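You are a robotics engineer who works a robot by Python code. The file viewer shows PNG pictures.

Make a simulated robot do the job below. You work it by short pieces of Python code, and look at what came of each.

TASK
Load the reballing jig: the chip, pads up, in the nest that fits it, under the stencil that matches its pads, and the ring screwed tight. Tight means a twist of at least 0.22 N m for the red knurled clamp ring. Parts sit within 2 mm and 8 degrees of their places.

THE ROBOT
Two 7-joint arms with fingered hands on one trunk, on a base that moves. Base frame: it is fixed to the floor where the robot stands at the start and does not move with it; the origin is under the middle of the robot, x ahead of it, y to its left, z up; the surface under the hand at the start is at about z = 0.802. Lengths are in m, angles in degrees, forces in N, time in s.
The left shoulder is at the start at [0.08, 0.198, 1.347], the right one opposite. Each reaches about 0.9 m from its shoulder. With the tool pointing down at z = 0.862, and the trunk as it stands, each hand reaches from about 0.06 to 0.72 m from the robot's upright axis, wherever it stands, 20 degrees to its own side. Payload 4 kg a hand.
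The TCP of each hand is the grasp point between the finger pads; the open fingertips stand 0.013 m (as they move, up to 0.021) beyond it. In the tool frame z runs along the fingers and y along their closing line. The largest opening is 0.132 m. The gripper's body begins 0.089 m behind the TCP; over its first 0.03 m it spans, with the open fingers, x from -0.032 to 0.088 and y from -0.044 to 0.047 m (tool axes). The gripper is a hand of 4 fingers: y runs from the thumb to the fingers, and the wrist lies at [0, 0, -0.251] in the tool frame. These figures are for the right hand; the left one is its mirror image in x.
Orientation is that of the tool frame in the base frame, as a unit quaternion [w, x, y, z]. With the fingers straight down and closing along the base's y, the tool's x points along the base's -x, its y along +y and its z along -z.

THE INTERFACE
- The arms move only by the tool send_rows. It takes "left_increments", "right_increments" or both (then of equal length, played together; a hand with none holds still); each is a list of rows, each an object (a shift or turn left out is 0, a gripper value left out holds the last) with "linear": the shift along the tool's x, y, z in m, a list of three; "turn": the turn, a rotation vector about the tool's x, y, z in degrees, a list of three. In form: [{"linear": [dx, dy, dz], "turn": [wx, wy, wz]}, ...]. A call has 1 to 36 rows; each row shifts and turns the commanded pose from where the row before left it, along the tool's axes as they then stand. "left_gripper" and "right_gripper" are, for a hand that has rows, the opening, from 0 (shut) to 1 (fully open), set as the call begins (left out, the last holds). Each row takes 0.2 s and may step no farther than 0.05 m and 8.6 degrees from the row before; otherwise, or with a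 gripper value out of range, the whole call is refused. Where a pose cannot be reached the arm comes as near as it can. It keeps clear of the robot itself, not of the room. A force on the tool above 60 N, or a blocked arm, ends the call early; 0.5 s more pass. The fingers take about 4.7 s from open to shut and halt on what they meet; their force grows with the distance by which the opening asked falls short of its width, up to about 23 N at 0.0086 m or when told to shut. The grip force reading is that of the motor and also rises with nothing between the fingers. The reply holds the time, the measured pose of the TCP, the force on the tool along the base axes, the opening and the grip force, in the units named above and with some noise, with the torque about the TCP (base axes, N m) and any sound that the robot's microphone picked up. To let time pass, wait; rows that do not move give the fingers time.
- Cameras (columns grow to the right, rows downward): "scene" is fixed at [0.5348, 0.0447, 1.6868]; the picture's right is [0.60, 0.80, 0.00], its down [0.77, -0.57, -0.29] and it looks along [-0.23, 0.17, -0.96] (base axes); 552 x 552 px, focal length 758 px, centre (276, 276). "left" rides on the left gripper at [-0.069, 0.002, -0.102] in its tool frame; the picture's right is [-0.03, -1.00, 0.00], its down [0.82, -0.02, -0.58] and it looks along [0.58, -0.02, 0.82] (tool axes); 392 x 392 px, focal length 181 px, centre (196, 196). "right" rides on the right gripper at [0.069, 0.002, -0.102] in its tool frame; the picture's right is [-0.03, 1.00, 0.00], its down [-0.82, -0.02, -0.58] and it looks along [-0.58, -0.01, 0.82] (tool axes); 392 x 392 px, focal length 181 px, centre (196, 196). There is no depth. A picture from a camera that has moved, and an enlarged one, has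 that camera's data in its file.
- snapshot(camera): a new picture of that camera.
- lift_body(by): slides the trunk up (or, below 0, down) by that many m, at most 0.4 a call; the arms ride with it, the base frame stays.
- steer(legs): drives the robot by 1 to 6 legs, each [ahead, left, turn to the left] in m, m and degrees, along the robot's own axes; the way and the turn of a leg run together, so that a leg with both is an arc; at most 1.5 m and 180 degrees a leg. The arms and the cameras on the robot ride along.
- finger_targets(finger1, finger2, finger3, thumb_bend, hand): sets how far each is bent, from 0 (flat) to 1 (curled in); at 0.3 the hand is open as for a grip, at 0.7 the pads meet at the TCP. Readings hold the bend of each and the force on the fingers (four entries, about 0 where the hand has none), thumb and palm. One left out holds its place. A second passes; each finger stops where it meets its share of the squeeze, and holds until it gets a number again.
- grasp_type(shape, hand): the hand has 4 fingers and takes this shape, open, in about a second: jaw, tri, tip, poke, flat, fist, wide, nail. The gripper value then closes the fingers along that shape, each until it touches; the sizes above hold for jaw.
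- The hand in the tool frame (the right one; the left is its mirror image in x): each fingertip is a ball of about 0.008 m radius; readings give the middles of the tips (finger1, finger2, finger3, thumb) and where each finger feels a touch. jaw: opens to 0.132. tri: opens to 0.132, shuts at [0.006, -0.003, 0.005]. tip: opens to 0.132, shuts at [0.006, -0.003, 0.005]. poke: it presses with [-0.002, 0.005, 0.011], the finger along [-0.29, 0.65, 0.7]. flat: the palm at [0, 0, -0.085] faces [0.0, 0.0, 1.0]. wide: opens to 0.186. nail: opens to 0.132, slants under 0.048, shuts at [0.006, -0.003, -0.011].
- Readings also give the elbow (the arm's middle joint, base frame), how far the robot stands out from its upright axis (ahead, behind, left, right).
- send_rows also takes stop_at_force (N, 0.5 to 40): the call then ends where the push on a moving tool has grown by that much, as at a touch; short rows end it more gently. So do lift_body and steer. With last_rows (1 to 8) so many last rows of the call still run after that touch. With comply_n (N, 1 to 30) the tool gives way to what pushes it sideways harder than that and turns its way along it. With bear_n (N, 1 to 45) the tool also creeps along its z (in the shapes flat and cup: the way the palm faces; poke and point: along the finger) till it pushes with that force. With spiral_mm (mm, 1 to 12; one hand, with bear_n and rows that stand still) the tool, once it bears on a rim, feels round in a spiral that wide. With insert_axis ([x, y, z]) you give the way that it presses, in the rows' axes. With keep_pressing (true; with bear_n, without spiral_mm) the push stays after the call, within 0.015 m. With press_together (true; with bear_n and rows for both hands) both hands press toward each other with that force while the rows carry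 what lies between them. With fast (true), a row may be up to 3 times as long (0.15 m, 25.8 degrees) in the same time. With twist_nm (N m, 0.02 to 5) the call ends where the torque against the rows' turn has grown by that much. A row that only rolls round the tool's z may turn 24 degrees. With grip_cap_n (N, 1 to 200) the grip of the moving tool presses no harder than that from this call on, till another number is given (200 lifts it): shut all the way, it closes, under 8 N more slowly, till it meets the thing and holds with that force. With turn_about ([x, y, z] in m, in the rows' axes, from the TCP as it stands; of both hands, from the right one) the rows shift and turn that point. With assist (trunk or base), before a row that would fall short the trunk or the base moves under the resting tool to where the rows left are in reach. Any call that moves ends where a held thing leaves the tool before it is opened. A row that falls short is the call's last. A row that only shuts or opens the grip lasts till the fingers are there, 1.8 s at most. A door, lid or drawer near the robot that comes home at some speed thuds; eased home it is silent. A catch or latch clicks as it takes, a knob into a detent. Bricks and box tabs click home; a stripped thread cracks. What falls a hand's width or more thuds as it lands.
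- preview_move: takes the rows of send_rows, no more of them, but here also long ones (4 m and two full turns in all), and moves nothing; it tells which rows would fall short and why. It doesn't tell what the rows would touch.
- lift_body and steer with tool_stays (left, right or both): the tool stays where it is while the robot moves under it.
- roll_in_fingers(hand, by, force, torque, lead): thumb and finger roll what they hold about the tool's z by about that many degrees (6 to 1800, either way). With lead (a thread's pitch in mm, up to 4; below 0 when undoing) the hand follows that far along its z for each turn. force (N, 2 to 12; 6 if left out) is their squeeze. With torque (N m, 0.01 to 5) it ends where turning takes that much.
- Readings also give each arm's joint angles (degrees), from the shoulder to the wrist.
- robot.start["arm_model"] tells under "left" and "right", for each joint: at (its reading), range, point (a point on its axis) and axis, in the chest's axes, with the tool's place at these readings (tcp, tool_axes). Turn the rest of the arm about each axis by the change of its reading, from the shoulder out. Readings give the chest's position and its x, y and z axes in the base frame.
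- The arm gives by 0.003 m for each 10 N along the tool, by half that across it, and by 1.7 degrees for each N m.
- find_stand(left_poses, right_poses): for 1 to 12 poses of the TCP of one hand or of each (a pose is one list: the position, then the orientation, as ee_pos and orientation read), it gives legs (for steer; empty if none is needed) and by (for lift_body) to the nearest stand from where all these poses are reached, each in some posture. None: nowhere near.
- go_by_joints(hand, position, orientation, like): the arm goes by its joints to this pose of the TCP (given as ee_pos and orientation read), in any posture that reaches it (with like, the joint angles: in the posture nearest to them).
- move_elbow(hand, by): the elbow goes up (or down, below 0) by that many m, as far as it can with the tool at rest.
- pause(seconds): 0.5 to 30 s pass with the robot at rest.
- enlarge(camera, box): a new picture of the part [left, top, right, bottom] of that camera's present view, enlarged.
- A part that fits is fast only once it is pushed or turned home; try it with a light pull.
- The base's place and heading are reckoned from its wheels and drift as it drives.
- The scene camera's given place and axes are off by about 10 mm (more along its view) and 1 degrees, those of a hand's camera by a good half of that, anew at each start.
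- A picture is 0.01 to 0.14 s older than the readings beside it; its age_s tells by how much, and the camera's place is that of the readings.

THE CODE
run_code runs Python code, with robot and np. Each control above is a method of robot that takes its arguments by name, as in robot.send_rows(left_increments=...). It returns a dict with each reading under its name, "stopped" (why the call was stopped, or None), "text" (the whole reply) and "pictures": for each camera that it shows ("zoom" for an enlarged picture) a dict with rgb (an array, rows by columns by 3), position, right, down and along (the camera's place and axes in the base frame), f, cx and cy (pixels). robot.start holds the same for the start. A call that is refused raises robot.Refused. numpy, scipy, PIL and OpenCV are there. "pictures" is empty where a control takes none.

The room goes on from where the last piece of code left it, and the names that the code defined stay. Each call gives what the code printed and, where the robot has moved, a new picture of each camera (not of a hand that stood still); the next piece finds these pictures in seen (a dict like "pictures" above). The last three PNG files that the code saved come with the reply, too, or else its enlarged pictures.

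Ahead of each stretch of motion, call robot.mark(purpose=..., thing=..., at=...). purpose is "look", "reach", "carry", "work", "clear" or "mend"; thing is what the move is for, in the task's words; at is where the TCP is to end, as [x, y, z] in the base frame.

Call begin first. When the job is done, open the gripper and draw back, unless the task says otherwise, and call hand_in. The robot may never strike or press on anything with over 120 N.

Request:
begin()

```text
The code runs in /workdir/runs/start0.
time_s: 0.0
left_ee_pos: [0.3964, 0.3652, 1.0145]
left_orientation: [0.0, 0.0, 1.0, 0.001]
left_force: [0.4, -0.6, -0.2]
left_ft_torque: [0.0, 0.0, 0.0]
left_finger_gap: 0.132
left_grasp_force: 0.1
left_shape: jaw
left_bend: [0.3, 0.3, 0.3, 0.3]
left_finger forces: [0.0, 0.0, 0.1, 0.0, 0.0, 0.0]
left_fingertips: [[-0.0179, 0.0735, 0.0051], [0.0178, 0.0734, 0.0048], [0.0178, -0.0738, 0.0051], [-0.0187, -0.0741, 0.0053]]
left_joint angles: [28.0, -34.9, 95.3, 57.1, 71.6, -161.1, 133.6]
left_elbow: [0.142, 0.2285, 1.156]
right_ee_pos: [0.5914, 0.0219, 1.0145]
right_orientation: [0.0, 0.0, 1.0, 0.0]
right_force: [0.0, -0.5, -0.1]
right_ft_torque: [0.03, -0.04, -0.02]
right_finger_gap: 0.132
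right_grasp_force: 0.1
right_shape: jaw
right_bend: [0.3, 0.3, 0.3, 0.3]
right_finger forces: [0.0, 0.1, 0.0, 0.0, 0.0, 0.0]
right_fingertips: [[0.0175, 0.0738, 0.0053], [-0.0181, 0.0736, 0.0047], [-0.0182, -0.074, 0.005], [0.018, -0.0739, 0.0039]]
right_joint angles: [-23.3, 32.3, 36.8, 44.3, 118.6, 149.4, 52.0]
right_elbow: [0.3212, -0.0985, 1.1797]
trunk travel left (down, up): [-0.757, 0.083]
robot x, y, heading: [-0.0013, -0.003, -0.1]
stands out: [0.651, 0.275, 0.448, 0.286]
chest position: [0.0027, 0.001, 1.3479]
chest axes: [[1.0, 0.0, -0.0023], [0.0, 1.0, -0.001], [0.0023, 0.001, 1.0]]
at 0 s; pictures: scene, right, left
```

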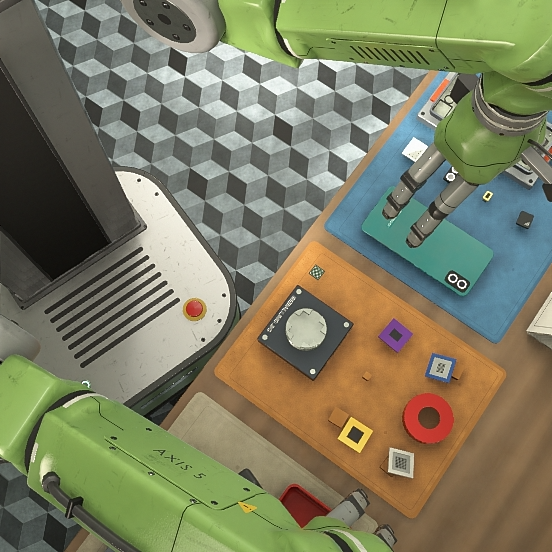

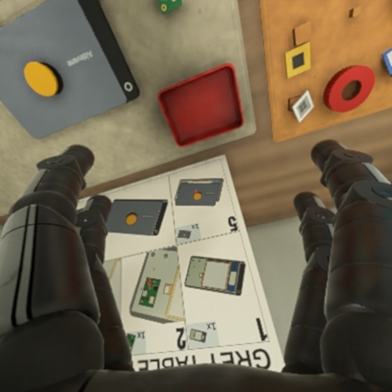

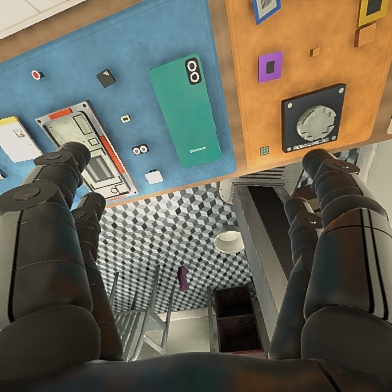

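```python
from PIL import Image
print(robot.start.keys())
for k,p in robot.start['pictures'].items():
    print(k,{a:b for a,b in p.items() if a!='rgb'})
def zoom(cam,box,name=None):
    r=robot.enlarge(camera=cam,box=box)
    p=r['pictures']['zoom']
    if name: Image.fromarray(p['rgb']).save(name)
    return p
Z={}
Z['jig']=zoom('scene',[250,250,390,390],'a.png')
Z['rest']=zoom('scene',[320,300,500,480],'b.png')
print({a:b for a,b in Z['jig'].items() if a!='rgb'},Z['jig']['rgb'].shape)
print(robot.start['arm_model'])
```

```text
dict_keys(['stopped', 'text', 'time_s', 'left_ee_pos', 'left_orientation', 'left_force', 'left_ft_torque', 'left_finger_gap', 'left_grasp_force', 'left_shape', 'left_bend', 'left_finger forces', 'left_fingertips', 'left_joint angles', 'left_elbow', 'right_ee_pos', 'right_orientation', 'right_force', 'right_ft_torque', 'right_finger_gap', 'right_grasp_force', 'right_shape', 'right_bend', 'right_finger forces', 'right_fingertips', 'right_joint angles', 'right_elbow', 'trunk travel left (down, up)', 'robot x, y, heading', 'stands out', 'chest position', 'chest axes', 'pictures', 'arm_model'])
scene {'position': array([0.5348, 0.0447, 1.6868]), 'right': array([0.5978, 0.8017, 0.    ]), 'down': array([ 0.768 , -0.5726, -0.287 ]), 'along': array([-0.23  ,  0.1715, -0.9579]), 'f': 758.3, 'cx': 276.0, 'cy': 276.0, 'age_s': 0.048}
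right {'position': array([0.5217, 0.0223, 1.1151]), 'right': array([ 2.450e-02,  9.997e-01, -3.000e-04]), 'down': array([ 0.8167, -0.0198,  0.5766]), 'along': array([ 0.5765, -0.0143, -0.817 ]), 'f': 180.8, 'cx': 196.0, 'cy': 196.0, 'age_s': 0.038}
left {'position': array([0.4655, 0.3675, 1.1162]), 'right': array([ 2.480e-02, -9.997e-01,  4.000e-04]), 'down': array([-0.8159, -0.0201,  0.5779]), 'along': array([-0.5777, -0.0147, -0.8161]), 'f': 180.8, 'cx': 196.0, 'cy': 196.0, 'age_s': 0.031}
{'position': array([0.5348, 0.0447, 1.6868]), 'right': array([0.5978, 0.8017, 0.    ]), 'down': array([ 0.768 , -0.5726, -0.287 ]), 'along': array([-0.23  ,  0.1715, -0.9579]), 'f': 2989.9, 'cx': 102.5, 'cy': 102.5, 'age_s': 0.048} (552, 552, 3)
{'left': {'at': [27.97, -34.94, 95.32, 57.05, 71.62, -161.09, 133.62], 'range': [[-107.0, 107.0], [-66.0, 124.0], [-26.0, 95.0], [2.0, 147.0], [-164.0, 164.0], [-164.0, 164.0], [-172.0, 172.0]], 'point': [[0.0766, 0.1961, 0.1006], [0.0769, 0.1962, 0.0005], [-0.0078, 0.1512, -0.1374], [0.137, 0.2281, -0.1886], [0.2282, 0.2765, -0.1754], [0.3906, 0.3628, -0.0793], [0.3909, 0.3629, -0.1493]], 'axis': [[-0.0023, -0.001, 1.0], [0.4691, -0.8832, 0.0002], [0.4691, -0.8832, 0.0002], [0.4691, -0.8832, 0.0002], [-0.7828, -0.4158, -0.463], [-0.5995, -0.6275, 0.4968], [-0.0041, -0.0014, 1.0]], 'slides': [False, False, False, False, False, False, False], 'tcp': [0.3916, 0.3631, -0.3307], 'tool_axes': [[-1.0, 0.0001, -0.0041], [0.0001, 1.0, 0.0014], [0.0041, 0.0014, -1.0]]}, 'right': {'at': [-23.3, 32.26, 36.78, 44.32, 118.64, 149.41, 51.96], 'range': [[-107.0, 107.0], [-66.0, 124.0], [-26.0, 95.0], [2.0, 147.0], [-164.0, 164.0], [-164.0, 164.0], [-172.0, 172.0]], 'point': [[0.0766, -0.199, 0.1002], [0.0769, -0.1989, 0.0001], [0.1595, -0.1633, -0.1417], [0.3155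, -0.0961, -0.1677], [0.4109, -0.055, -0.1617], [0.5856, 0.0202, -0.079], [0.5859, 0.0203, -0.149]], 'axis': [[0.0023, 0.001, -1.0], [0.3956, -0.9184, 0.0], [0.3956, -0.9184, 0.0], [0.3956, -0.9184, 0.0], [0.8422, 0.3627, 0.3989], [0.5355, 0.6825, -0.4974], [0.0038, 0.0011, -1.0]], 'slides': [False, False, False, False, False, False, False], 'tcp': [0.5866, 0.0205, -0.3303], 'tool_axes': [[-1.0, 0.0, -0.0038], [0.0, 1.0, 0.0011], [0.0038, 0.0011, -1.0]]}}
at 0 s; pictures: a.png, b.png
```

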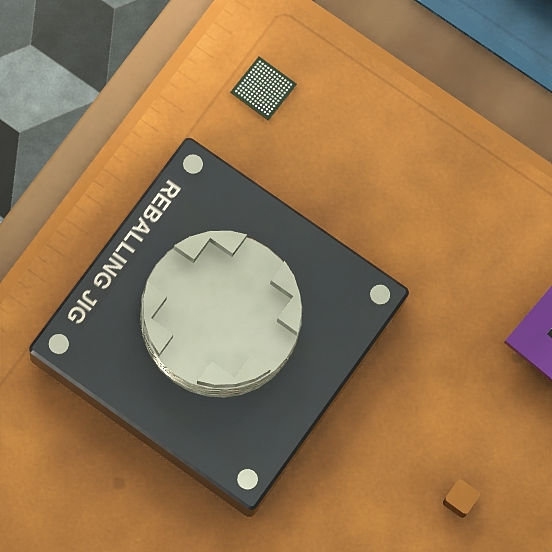

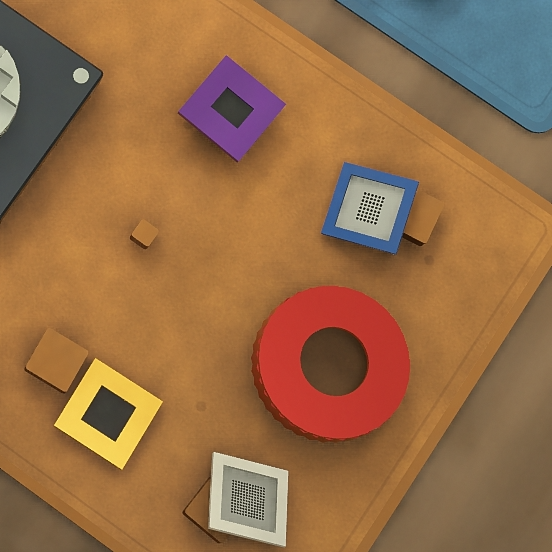

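```python
def zc(cam,c,h): return zoom(cam,[c[0]-h,c[1]-h,c[0]+h,c[1]+h])
cs={'chip':(317,272),'purple':(396,335),'blue':(441,368),'yellow':(355,435),'white':(401,463),'peg':(367,376)}
for k,c in cs.items(): Z[k]=zc('scene',c,23)
def tile(ps,name,n=2,s=1):
    ims=[p['rgb'] if isinstance(p,dict) else p for p in ps]
    rows=[np.hstack(ims[i:i+n]) for i in range(0,len(ims),n)]
    im=Image.fromarray(np.vstack(rows))
    if s!=1: im=im.resize((int(im.width*s),int(im.height*s)),Image.LANCZOS)
    im.save(name)
tile([Z['chip'],Z['peg']],'a.png');tile([Z['purple'],Z['yellow']],'b.png');tile([Z['blue'],Z['white']],'c.png')
```

```text
at 0 s; pictures: a.png, b.png, c.png
```

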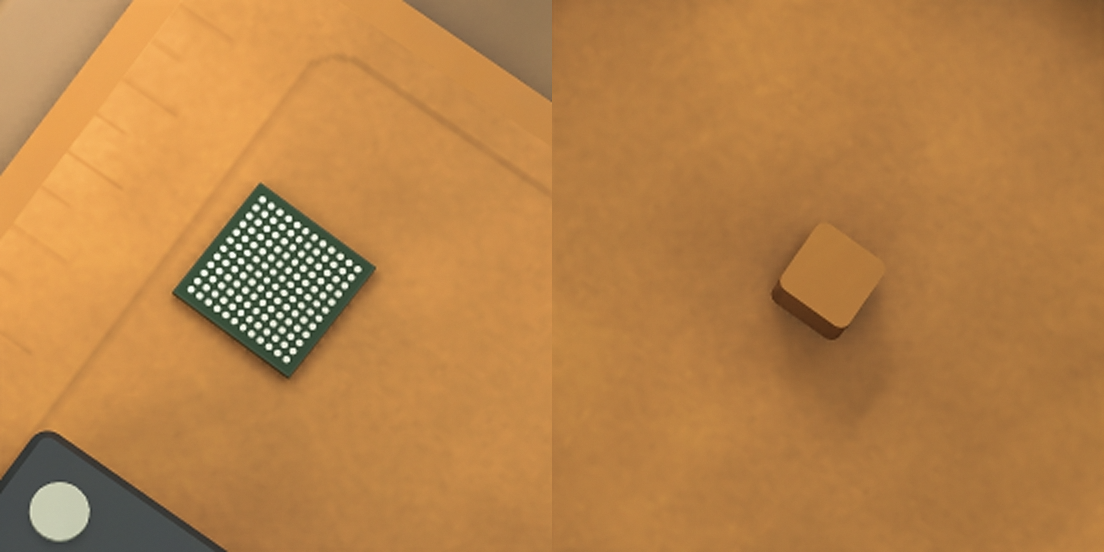

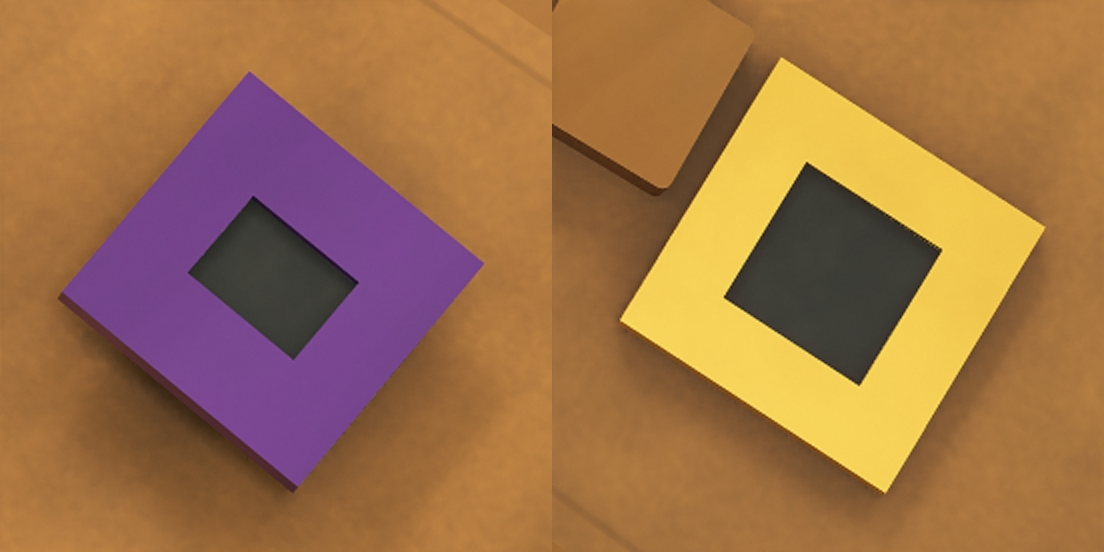

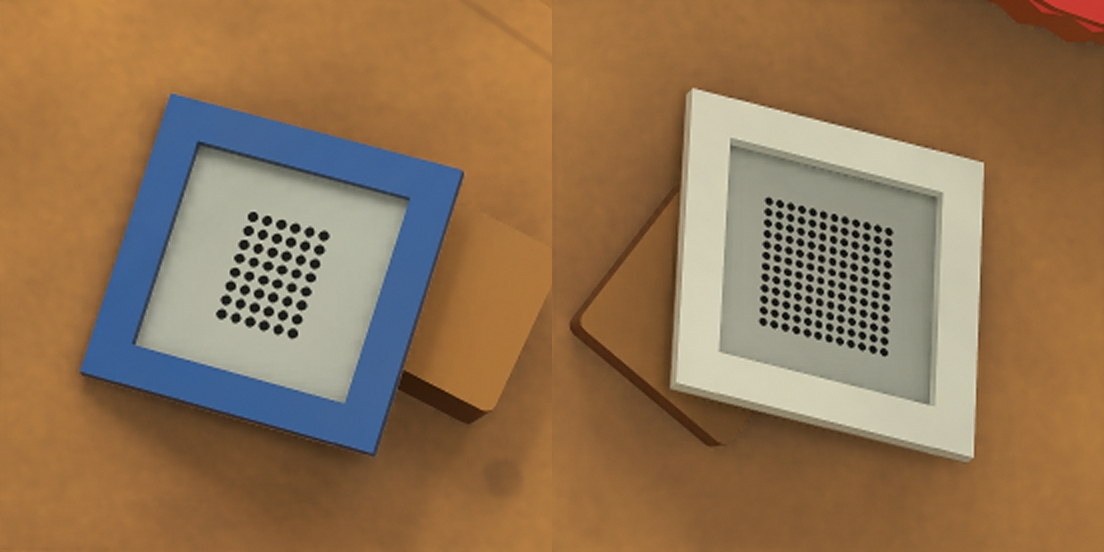

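```python
Z['r_all']=zoom('right',[270,10,390,130])
Z['r_white']=zc('right',(302,105),25)
Z['r_yellow']=zc('right',(299,52),33)
Z['r_ring']=zc('right',(349,88),33)
Z['l_jig']=zc('left',(314,120),42)
Z['l_chip']=zc('left',(265,151),20)
Z['l_yellow']=zoom('left',[332,0,392,60])
Z['l_purple']=zoom('left',[225,0,315,90])
tile([Z['r_white'],Z['r_yellow']],'a.png');tile([Z['r_ring'],Z['l_jig']],'b.png');tile([Z['l_chip'],Z['l_purple']],'c.png')
```

```text
at 0 s; pictures: a.png, b.png, c.png
```

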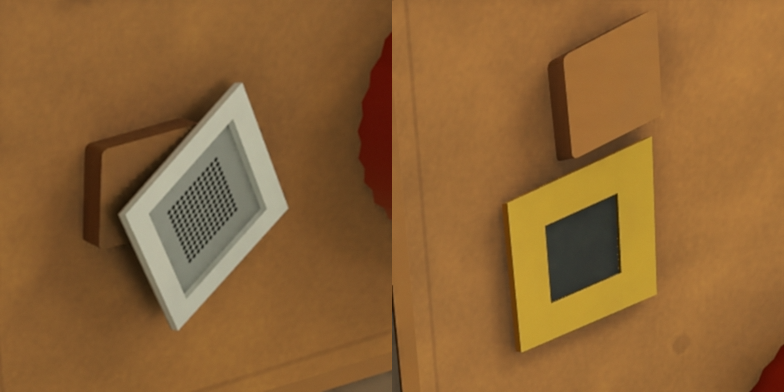

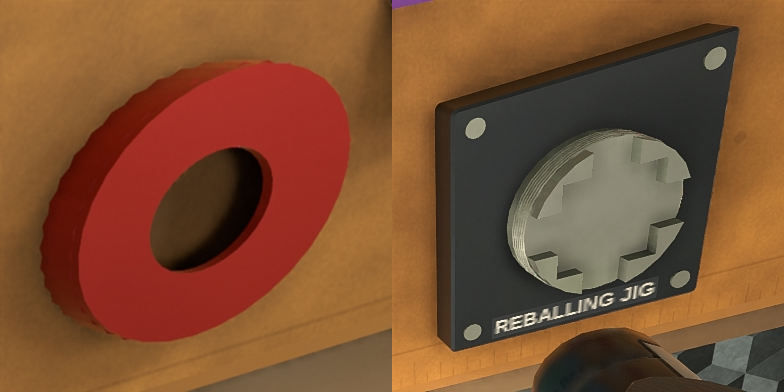

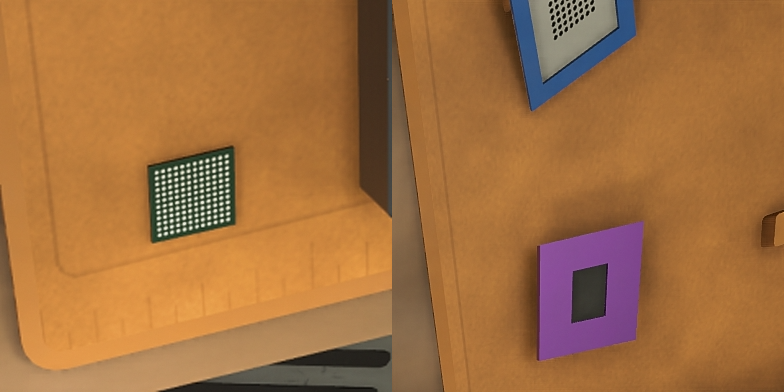

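```python
Z['boss']=zc('scene',(306,329),26)
Z['jig2']=zc('scene',(306,333),52)
Z['ring']=zc('scene',(428,418),30)
Z['l_boss']=zc('left',(316,123),23)
def up(p,s): 
    im=Image.fromarray(p['rgb']); return np.array(im.resize((int(im.width*s),int(im.height*s)),Image.BICUBIC))
Image.fromarray(up(Z['boss'],2)).save('a.png')
Image.fromarray(up(Z['l_boss'],3)).save('b.png')
tile([Z['jig2'],Z['ring']],'c.png')
```

```text
at 0 s; pictures: a.png, b.png, c.png
```

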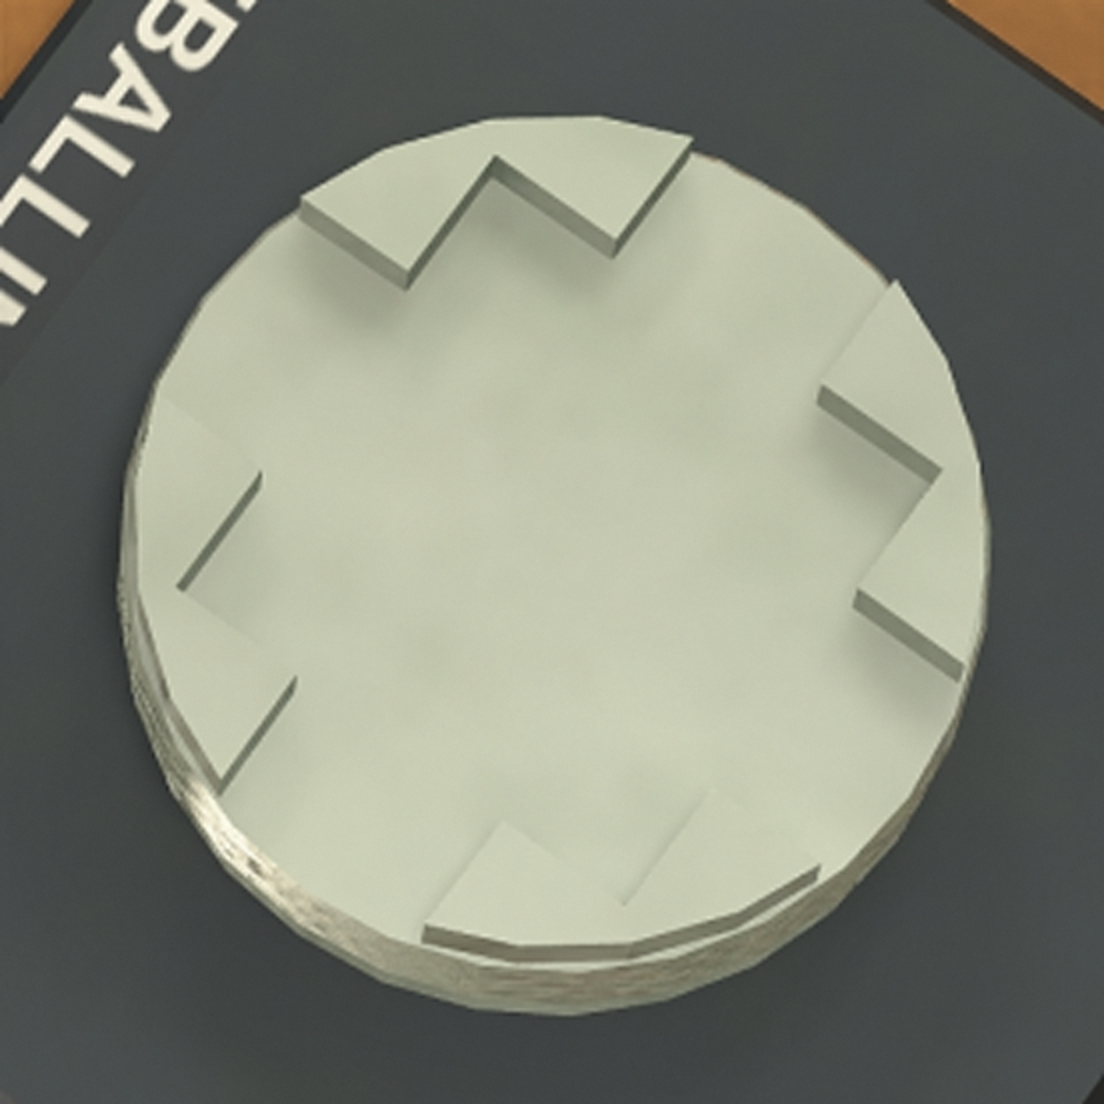

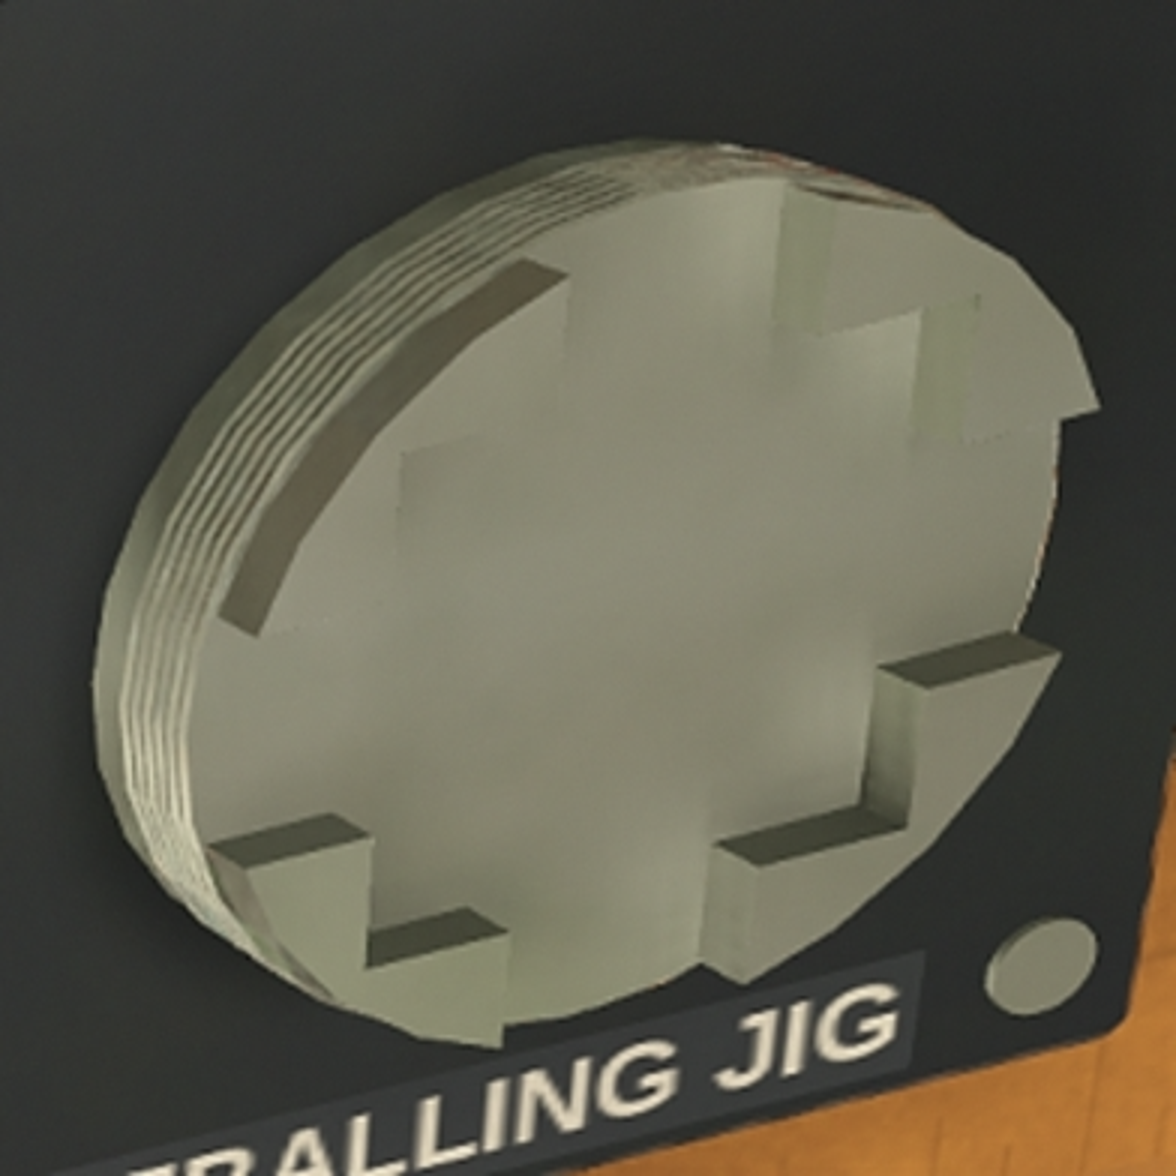

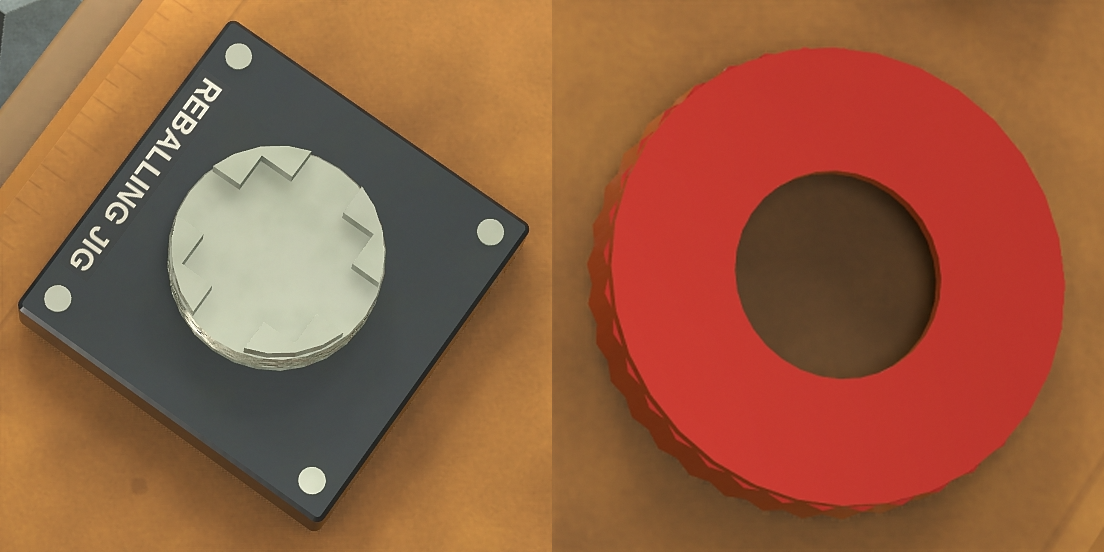

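```python
import cv2
from scipy.ndimage import map_coordinates, gaussian_filter
from scipy.spatial.transform import Rotation as Rot
from scipy.optimize import least_squares
np.set_printoptions(precision=4,suppress=True,linewidth=160)
def ray(p,uv):
    d=p['along']+p['right']*(uv[0]-p['cx'])/p['f']+p['down']*(uv[1]-p['cy'])/p['f']
    return np.array(p['position']),d/np.linalg.norm(d)
def onz(p,uv,z):
    o,d=ray(p,uv); return o+d*(z-o[2])/d[2]
def proj(p,X):
    d=np.array(X)-p['position']
    return np.stack([p['cx']+p['f']*(d@p['right'])/(d@p['along']),p['cy']+p['f']*(d@p['down'])/(d@p['along'])],-1)
def tri(obs):
    A=np.zeros((3,3));b=np.zeros(3);R=[]
    for p,uv in obs:
        o,d=ray(p,uv);M=np.eye(3)-np.outer(d,d);A+=M;b+=M@o;R.append((o,M))
    X=np.linalg.solve(A,b);return X,[float(np.linalg.norm(M@(X-o))) for o,M in R]
def fitline(img,a,b,w=2.5,t0=.12,t1=.88):
    a=np.array(a,float);b=np.array(b,float);t=(b-a);L=np.linalg.norm(t);t/=L;n=np.array([-t[1],t[0]])
    ss=np.arange(-w-1,w+1.01,.25);P=[]
    for u in np.linspace(t0,t1,max(8,int(L/4))):
        c=a+(b-a)*u
        prof=0
        for e in (-1.5,-.5,.5,1.5):
            q=c+e*t+ss[:,None]*n-.5
            prof=prof+np.stack([map_coordinates(img[...,k],[q[:,1],q[:,0]],order=1) for k in range(3)],1)
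        g=np.linalg.norm(prof[4:]-prof[:-4],axis=1);s=ss[2:-2]
        i=g.argmax();m=(abs(s-s[i])<=1.0);gg=np.maximum(g[m]-.5*g[i],0)
        P.append(c+n*(s[m]@gg/gg.sum()))
    P=np.array(P,np.float32);l=cv2.fitLine(P,cv2.DIST_HUBER,.3,.01,.01).ravel()
    return np.cross([l[2],l[3],1],[l[2]+l[0]*100,l[3]+l[1]*100,1])
def quad(p,c,w=2.5):
    img=gaussian_filter(p['rgb'].astype(float),(.6,.6,0))
    Ls=[fitline(img,c[i],c[(i+1)%4],w) for i in range(4)]
    out=[np.cross(Ls[i-1],Ls[i]) for i in range(4)]
    return np.array([o[:2]/o[2] for o in out])
def blob(p,c,r):
    g=p['rgb'].astype(float).mean(2);x,y=int(c[0]),int(c[1]);s=g[y-r:y+r+1,x-r:x+r+1]
    th=(g[y,x]+np.percentile(s,15))/2;n,lab=cv2.connectedComponents((s>th).astype(np.uint8));m=lab==lab[r,r]
    yy,xx=np.nonzero(m);return np.array([xx.mean()+x-r+.5,yy.mean()+y-r+.5])
OBS=[] # (view id, picture, point name, uv)
def add(view,p,name,uvs):
    for i,uv in enumerate(uvs):
        if uv is not None: OBS.append((view,p,f'{name}{i}',np.array(uv,float)))
add('S',Z['chip'],'chip',quad(Z['chip'],[(261,183),(377,267),(289,376),(173,292)],1.5))
add('L0',Z['l_chip'],'chip',quad(Z['l_chip'],[(152,243),(150,166),(236,150),(236,225)],1.2))
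add('S',Z['yellow'],'yel',quad(Z['yellow'],[(229,57),(494,227),(334,493),(68,320)]))
add('R0',Z['r_yellow'],'yel',quad(Z['r_yellow'],[(260,136),(265,294),(129,352),(115,203)]))
add('S',Z['yellow'],'pock',quad(Z['yellow'],[(254,162),(390,250),(308,385),(171,297)]))
add('R0',Z['r_yellow'],'pock',quad(Z['r_yellow'],[(226,194),(230,272),(160,303),(153,225)]))
add('S',Z['white'],'wh',quad(Z['white'],[(141,88),(432,162),(422,457),(124,383)],1.5))
add('R0',Z['r_white'],'wh',quad(Z['r_white'],[(243,83),(289,208),(178,330),(124,214)],1.5))
add('S',Z['purple'],'pur',quad(Z['purple'],[(249,71),(484,263),(298,487),(63,292)]))
add('L0',Z['l_purple'],'pur',quad(Z['l_purple'],[(148,360),(148,246),(252,222),(245,340)],1.5))
add('S',Z['jig2'],'scr',[blob(Z['jig2'],c,17) for c in [(238,56),(490,232),(312,480),(57,298)]])
add('L0',Z['l_jig'],'scr',[blob(Z['l_jig'],c,14) for c in [(81,332),(83,128),(323,58),(288,279)]])
add('S',Z['boss'],'br',[np.array(c)/2 for c in [(496,156),(942,469),(624,905),(177,586)]])
add('L0',Z['l_boss'],'br',[np.array(c)/3 for c in [(366,969),(401,456),(980,293),(908,826)]])
add('S',Z['boss'],'bt',[np.array(c)/2 for c in [(409,271),(615,239),(821,385),(858,590),(262,470),(297,675),(693,138),(303,197)]])
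add('L0',Z['l_boss'],'bt',[None if c is None else np.array(c)/3 for c in [(508,931),(375,837),None,None,(759,867),(927,689),(246,868),(501,1048)]])
add('S',Z['boss'],'bf',[np.array(c)/2 for c in [(406,290),(612,258)]])
add('L0',Z['l_boss'],'bf',[np.array(c)/3 for c in [(468,907),(333,813)]])
names=sorted({o[2] for o in OBS})
for n in names:
    ob=[(o[1],o[3]) for o in OBS if o[2]==n]
    if len(ob)>1: print(n,*tri(ob))
```

```text
bf0 [0.3858 0.189  0.8371] [0.00010797466812437402, 0.00010797466812429099]
bf1 [0.391  0.1991 0.837 ] [0.00011651222116195385, 0.00011651222116203817]
br0 [0.3835 0.1966 0.8418] [0.00021321016110434598, 0.00021321016110424458]
br1 [0.4116 0.2054 0.8415] [0.00012271576983900552, 0.00012271576983890594]
br2 [0.4206 0.1771 0.8418] [6.992153224980927e-05, 6.992153224979564e-05]
br3 [0.3924 0.1684 0.8421] [2.8402126347282107e-05, 2.8402126347210445e-05]
bt0 [0.3858 0.189  0.8416] [0.00014963519705015304, 0.00014963519705026655]
bt1 [0.391  0.199  0.8417] [0.00016024276081271274, 0.0001602427608125901]
bt4 [0.3899 0.176  0.8419] [0.00012734511101277767, 0.00012734511101276407]
bt5 [0.4    0.1707 0.8419] [8.291092056897934e-05, 8.291092056886519e-05]
bt6 [0.389  0.2058 0.8416] [0.00017145245337609038, 0.00017145245337604154]
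bt7 [0.3791 0.1868 0.842 ] [0.00023160994589693418, 0.00023160994589689206]
chip0 [0.3408 0.2491 0.8112] [0.0005341931435640477, 0.000534193143563962]
chip1 [0.3553 0.2529 0.811 ] [0.00026866098356969736, 0.0002686609835696762]
chip2 [0.359  0.2388 0.8122] [0.000541215022006686, 0.0005412150220066123]
chip3 [0.3448 0.2347 0.8113] [0.0004790135875125742, 0.00047901358751254515]
pock0 [0.5133 0.1651 0.8114] [0.006218587131038035, 0.0062185871310380765]
pock1 [0.5275 0.1714 0.8084] [0.006097450416938014, 0.006097450416937924]
pock2 [0.5329 0.1577 0.8058] [0.005951543338817271, 0.005951543338817226]
pock3 [0.5186 0.1515 0.8092] [0.006131167276922525, 0.00613116727692242]
pur0 [0.4507 0.2798 0.8209] [7.380958401004952e-05, 7.380958400991177e-05]
pur1 [0.4795 0.2861 0.8207] [0.0003930116151093831, 0.00039301161510928585]
pur2 [0.4858 0.2573 0.8217] [0.0004164283150357263, 0.00041642831503589824]
pur3 [0.457  0.2511 0.8217] [0.0001702707938866598, 0.0001702707938867321]
scr0 [0.3593 0.2092 0.8254] [0.00028398778090096784, 0.0002839877809010893]
scr1 [0.4243 0.2294 0.8249] [2.542620465500808e-05, 2.542620465483841e-05]
scr2 [0.4447 0.1644 0.8259] [0.00021295110280212037, 0.00021295110280218207]
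scr3 [0.3797 0.1443 0.8259] [5.285446019500569e-05, 5.285446019507057e-05]
wh0 [0.5578 0.1851 0.8083] [0.00558759757592969, 0.005587597575929556]
wh1 [0.5803 0.2042 0.8026] [0.00530894282164567, 0.005308942821645636]
wh2 [0.6009 0.1856 0.8087] [0.004635359078747834, 0.004635359078747737]
wh3 [0.5784 0.1668 0.813 ] [0.004904375725110272, 0.004904375725110111]
yel0 [0.5041 0.1686 0.8141] [0.006402834123237748, 0.006402834123237773]
yel1 [0.5318 0.1806 0.8088] [0.006019330648263143, 0.00601933064826307]
yel2 [0.5425 0.1544 0.8024] [0.005683304075896448, 0.005683304075896427]
yel3 [0.5143 0.1421 0.8092] [0.006226433540119554, 0.006226433540119355]
at 0 s; pictures: none, as the robot has not moved
```

```python
def crop(p,box,s):
    im=Image.fromarray(p['rgb']).crop(box); return np.array(im.resize((int(im.width*s),int(im.height*s)),Image.BICUBIC))
Z['r_yel2']=zc('right',(299,60),18)
Image.fromarray(up(Z['r_yel2'],3)).save('a.png')
tile([crop(Z['yellow'],(230,140,410,320),4),crop(Z['purple'],(210,170,390,350),4)],'b.png')
Image.fromarray(crop(Z['r_white'],(70,60,330,350),4)).save('c.png')
```

```text
at 0 s; pictures: a.png, b.png, c.png
```

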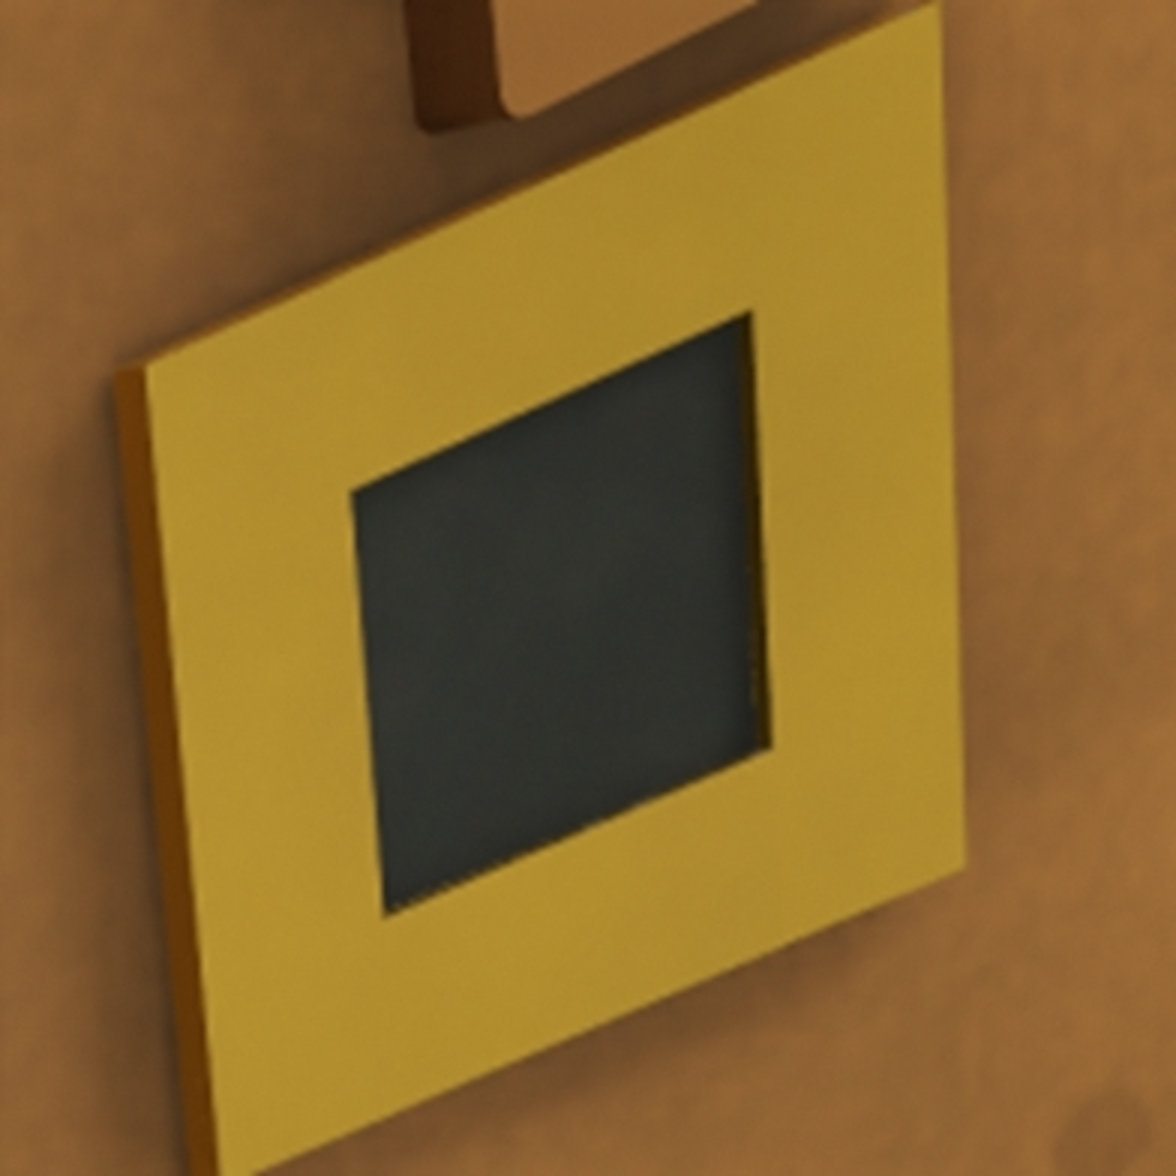

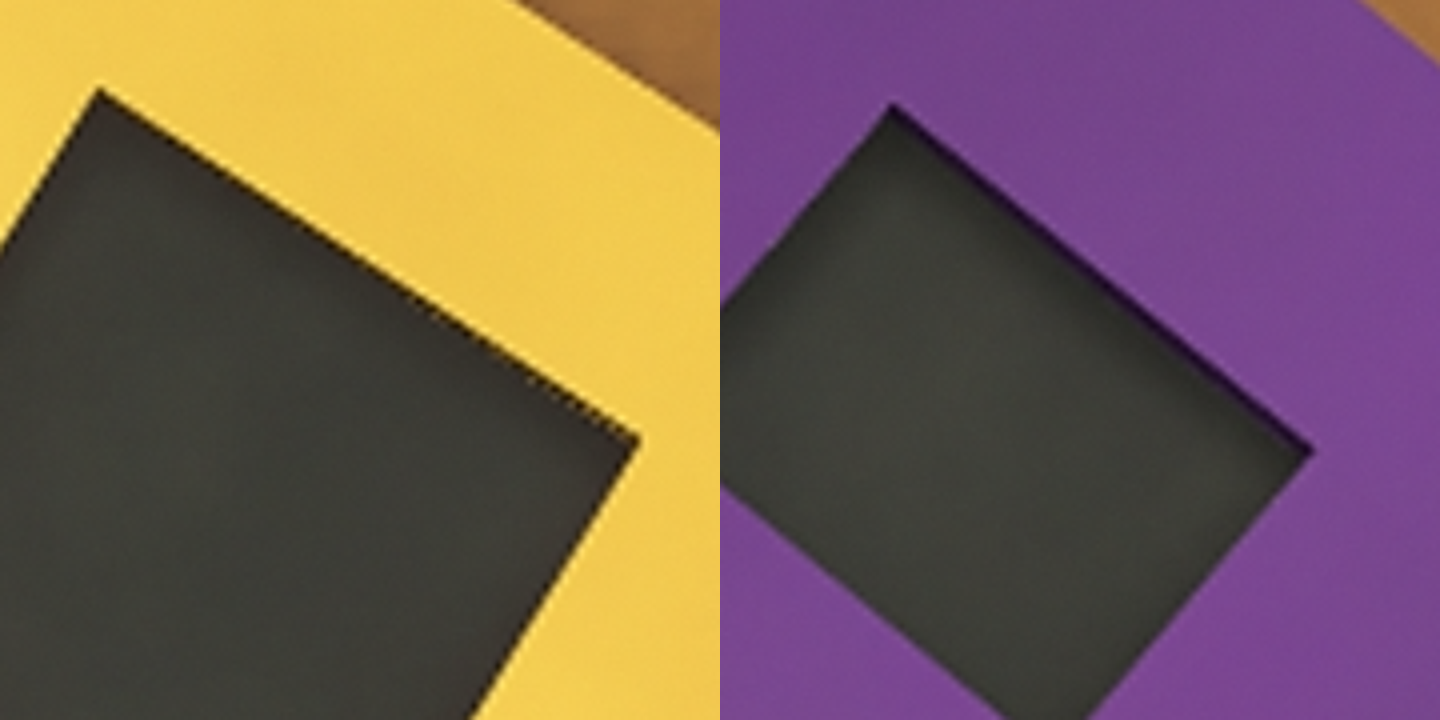

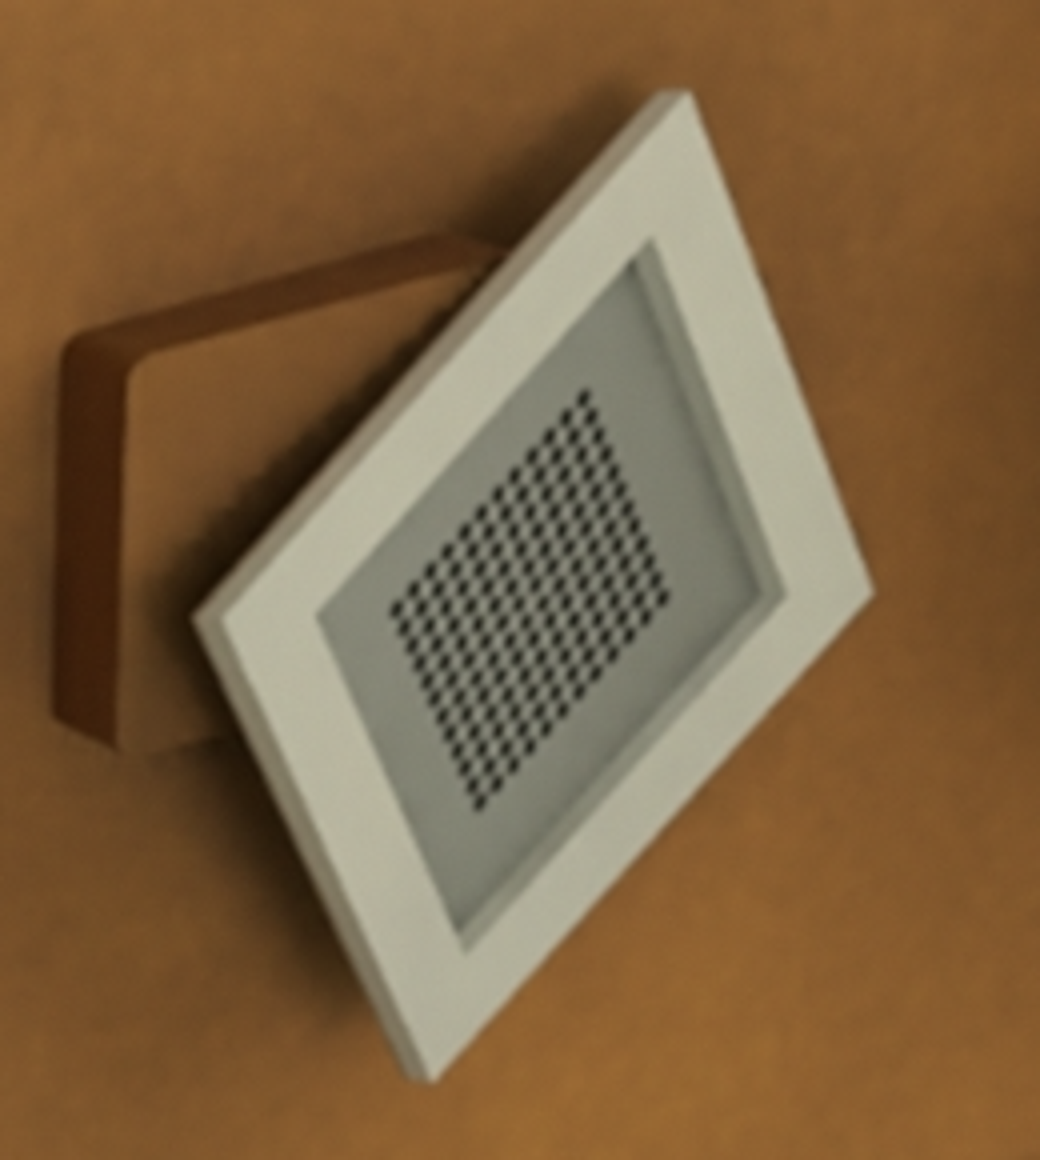

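```python
Z['l_peg']=zc('left',(315,51),15)
Z['r_peg']=zoom('right',[340,0,370,30])
Z['l_blue']=zoom('left',[247,0,287,40])
Z['r_blue']=zoom('right',[362,45,392,75])
Z['l_phone']=zc('left',(193,71),20)
Z['s_phone']=zc('scene',(457,281),20)
tile([Z['l_yellow'],Z['l_peg'],Z['l_blue'],Z['r_peg'],Z['r_blue'],Z['l_phone']],'a.png',3)
tile([Z['s_phone']],'b.png',1)
```

```text
at 0 s; pictures: a.png, b.png
```

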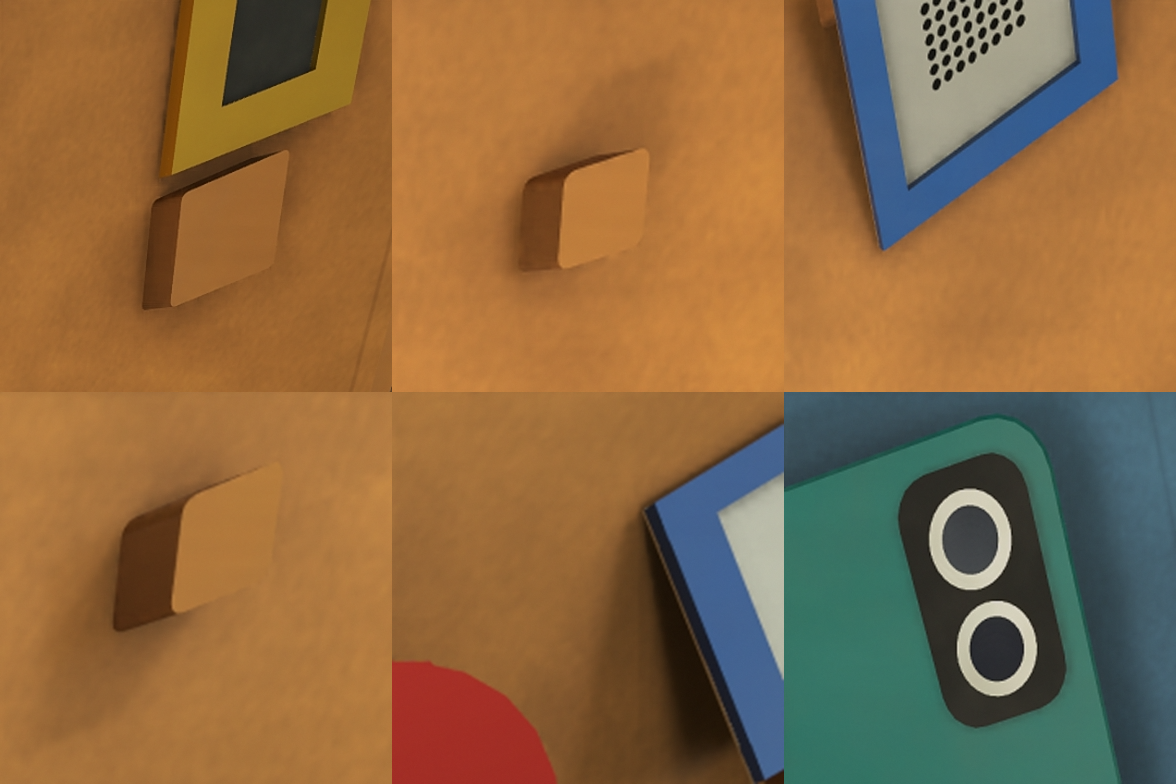

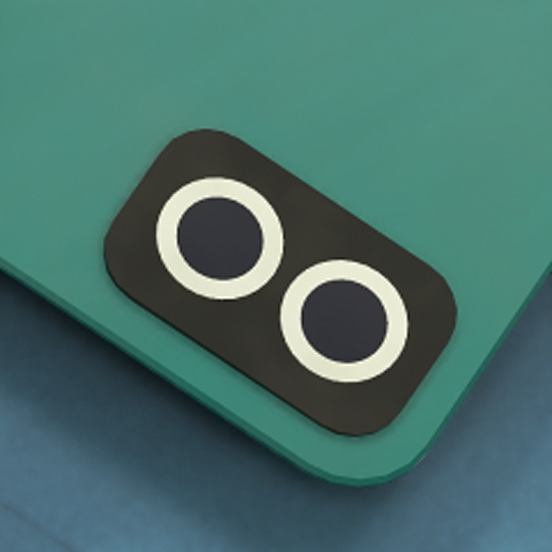

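```python
add('L0',Z['l_yellow'],'yel',[(172.5,177),None,None,(351,104)])
add('L0',Z['l_yellow'],'pock',[(222,106.5),None,None,(321,67)])
add('S',Z['blue'],'blu',quad(Z['blue'],[(171,94),(464,171),(377,453),(81,372)],1.5))
add('L0',Z['l_blue'],'blu',[(101,251),None,None,(333.5,79)])
add('R0',Z['r_blue'],'blu',[None,None,None,(262,111)])
add('S',Z['s_phone'],'ph',[(220,238.5),(344.3,321)])
add('L0',Z['l_phone'],'ph',[(212.5,256.5),(186.5,147)])
VIEW={'S':('S',None),'L0':('L',None),'R0':('R',None)}
def corr(p,c):
    # c: 3 shift (camera axes), 3 rotation (camera axes, rad)
    M=np.stack([p['right'],p['down'],p['along']],1)
    M2=M@Rot.from_rotvec(c[3:6]).as_matrix()
    q=dict(p);q['position']=p['position']+M@c[:3];q['right'],q['down'],q['along']=M2.T
    return q
FLAT=[['chip%d'%i for i in range(4)],['yel%d'%i for i in range(4)]+['pock%d'%i for i in range(4)],['pur%d'%i for i in range(4)],['scr%d'%i for i in range(4)],['br%d'%i for i in range(4)]+['bt%d'%i for i in range(8)],['ph0','ph1']]
SQ=['chip','yel','pur','scr','wh','blu','br']
EXTRA=[lambda P:[(P['yel0'][2]-P['chip0'][2]-.0015)/.0005]]
CAL={}
def ba(verbose=True):
    global PT,CAL,VC
    names=sorted({o[2] for o in OBS});views=sorted(VIEW)
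    X0=[]
    for n in names:
        ob=[(o[1],o[3]) for o in OBS if o[2]==n]
        X0.append(PT[n] if 'PT' in globals() and n in PT else onz(ob[0][0],ob[0][1],.82))
    nv=len(views)
    x0=np.r_[np.concatenate([CAL.get(k,np.zeros(6)) for k in 'SLR']),np.zeros(6*nv),np.ravel(X0)]
    def un(x):
        return {k:x[6*i:6*i+6] for i,k in enumerate('SLR')},{v:x[18+6*i:24+6*i] for i,v in enumerate(views)},dict(zip(names,x[18+6*nv:].reshape(-1,3)))
    groups={}
    for v,p,n,uv in OBS: groups.setdefault((v,id(p)),[v,p,[],[]]);g=groups[(v,id(p))];g[2].append(n);g[3].append(uv)
    def res(x,rep=False):
        C,V,P=un(x);r=[]
        for v,p,ns,uvs in groups.values():
            q=corr(p,C[VIEW[v][0]]+V[v]);X=np.array([P[n] for n in ns])
            e=(proj(q,X)-np.array(uvs))/q['f']*((X-q['position'])@q['along'])[:,None]
            r.append(e.ravel()/.00012)
            if rep:
                for n,ee in zip(ns,e):
                    if np.linalg.norm(ee)>.0003: print('  res',v,n,ee*1000)
        r.append(C['S']/np.r_[.007,.007,.012,[.011]*3])
        for k in 'LR': r.append(C[k]/np.r_[.004,.004,.006,[.007]*3])
        for v in views: r.append(V[v]/(np.r_[[.0004]*3,[.001]*3] if v!='S' else 1e-5))
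        for g in FLAT:
            z=np.array([P[n][2] for n in g if n in P]);r.append((z-z.mean())/.0001)
        for s in SQ:
            q=np.array([P[s+str(i)] for i in range(4)]);L=np.linalg.norm(q-np.roll(q,1,0),axis=1)
            r.append(np.r_[L-L.mean(),np.linalg.norm(q[0]-q[2])-L.mean()*2**.5,np.linalg.norm(q[1]-q[3])-L.mean()*2**.5,q[0]+q[2]-q[1]-q[3]]/.0001)
        for f in EXTRA: r.append(np.ravel(f(P)))
        return np.concatenate(r)
    s=least_squares(res,x0,x_scale=.001,loss='soft_l1',f_scale=2.5);CAL,VC,PT=un(s.x)
    cov=np.linalg.inv(s.jac.T@s.jac);sC,_,sP=un(np.sqrt(np.diag(cov)))
    if verbose:
        res(s.x,True)
        for k in CAL: print(k,CAL[k][:3]*1000,np.degrees(CAL[k][3:]),'+-',sC[k][:3]*1000,np.degrees(sC[k][3:]))
        for q in SQ+['pock']: print(q,*sq(q),'sd',sP[q+'0']*1000)
def sq(s):
    q=np.array([PT[s+str(i)] for i in range(4)]) if isinstance(s,str) else s
    e=(q[1]-q[0]+q[2]-q[3])/2;f=(q[0]-q[3]+q[1]-q[2])/2;n=np.cross(e,f);n/=np.linalg.norm(n)
    a=np.degrees(np.arctan2(e[1]-f[0],e[0]+f[1]))
    return q.mean(0),round(a,2),round(500*(np.linalg.norm(e)+np.linalg.norm(f)),2),n
ba()
print([PT['wh%d'%i] for i in range(4)],PT['bf0'],PT['bf1'])
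```

```text
res L0 chip1 [-0.0118  0.3535]
  res L0 chip2 [-0.0598 -0.3576]
  res L0 pock3 [-0.2676  0.1437]
S [-6.5663  2.6631 -0.2738] [ 0.4507  0.1776 -0.1717] +- [4.3189 3.5602 8.2873] [0.1553 0.2404 0.2562]
L [2.8987 2.6221 2.8284] [-0.4328  0.0597  0.067 ] +- [3.7672 3.2778 3.7047] [0.1401 0.1939 0.2285]
R [5.8306 2.4876 4.7107] [-0.2049 -0.2483  0.0955] +- [3.8986 3.3047 3.7473] [0.3014 0.241  0.2495]
chip [0.3454 0.2425 0.8169] 15.2 14.66 [-0.0033  0.0014  1.    ] sd [3.8714 3.2584 6.3443]
yel [0.5236 0.1602 0.8192] 20.43 29.11 [-0.0009 -0.0019  1.    ] sd [3.1748 3.1884 6.3079]
pur [0.4625 0.2672 0.8269] 12.38 29.09 [0.0005 0.0001 1.    ] sd [3.2591 3.2908 6.2223]
scr [0.3969 0.1859 0.8297] 17.39 67.62 [ 0.0006 -0.0004  1.    ] sd [3.7101 3.1857 6.1817]
wh [0.5776 0.1815 0.8246] 42.5 29.08 [-0.0869  0.3837  0.9194] sd [3.3061 3.1757 6.2853]
blu [0.5225 0.2858 0.8222] 32.65 29.07 [-0.2932 -0.1959  0.9358] sd [3.2118 3.3523 6.3615]
br [0.3969 0.1859 0.8456] 17.47 29.38 [0.0013 0.0001 1.    ] sd [3.5304 3.1598 5.987 ]
pock [0.5236 0.1602 0.8192] 20.52 14.91 [0.0024 0.0127 0.9999] sd [3.1873 3.2005 6.3084]
[array([0.5572, 0.182 , 0.8225]), array([0.5789, 0.2005, 0.8168]), array([0.5981, 0.181 , 0.8267]), array([0.5764, 0.1625, 0.8324])] [0.3808 0.188  0.8411] [0.386  0.198  0.8411]
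at 0 s; pictures: none, as the robot has not moved
```

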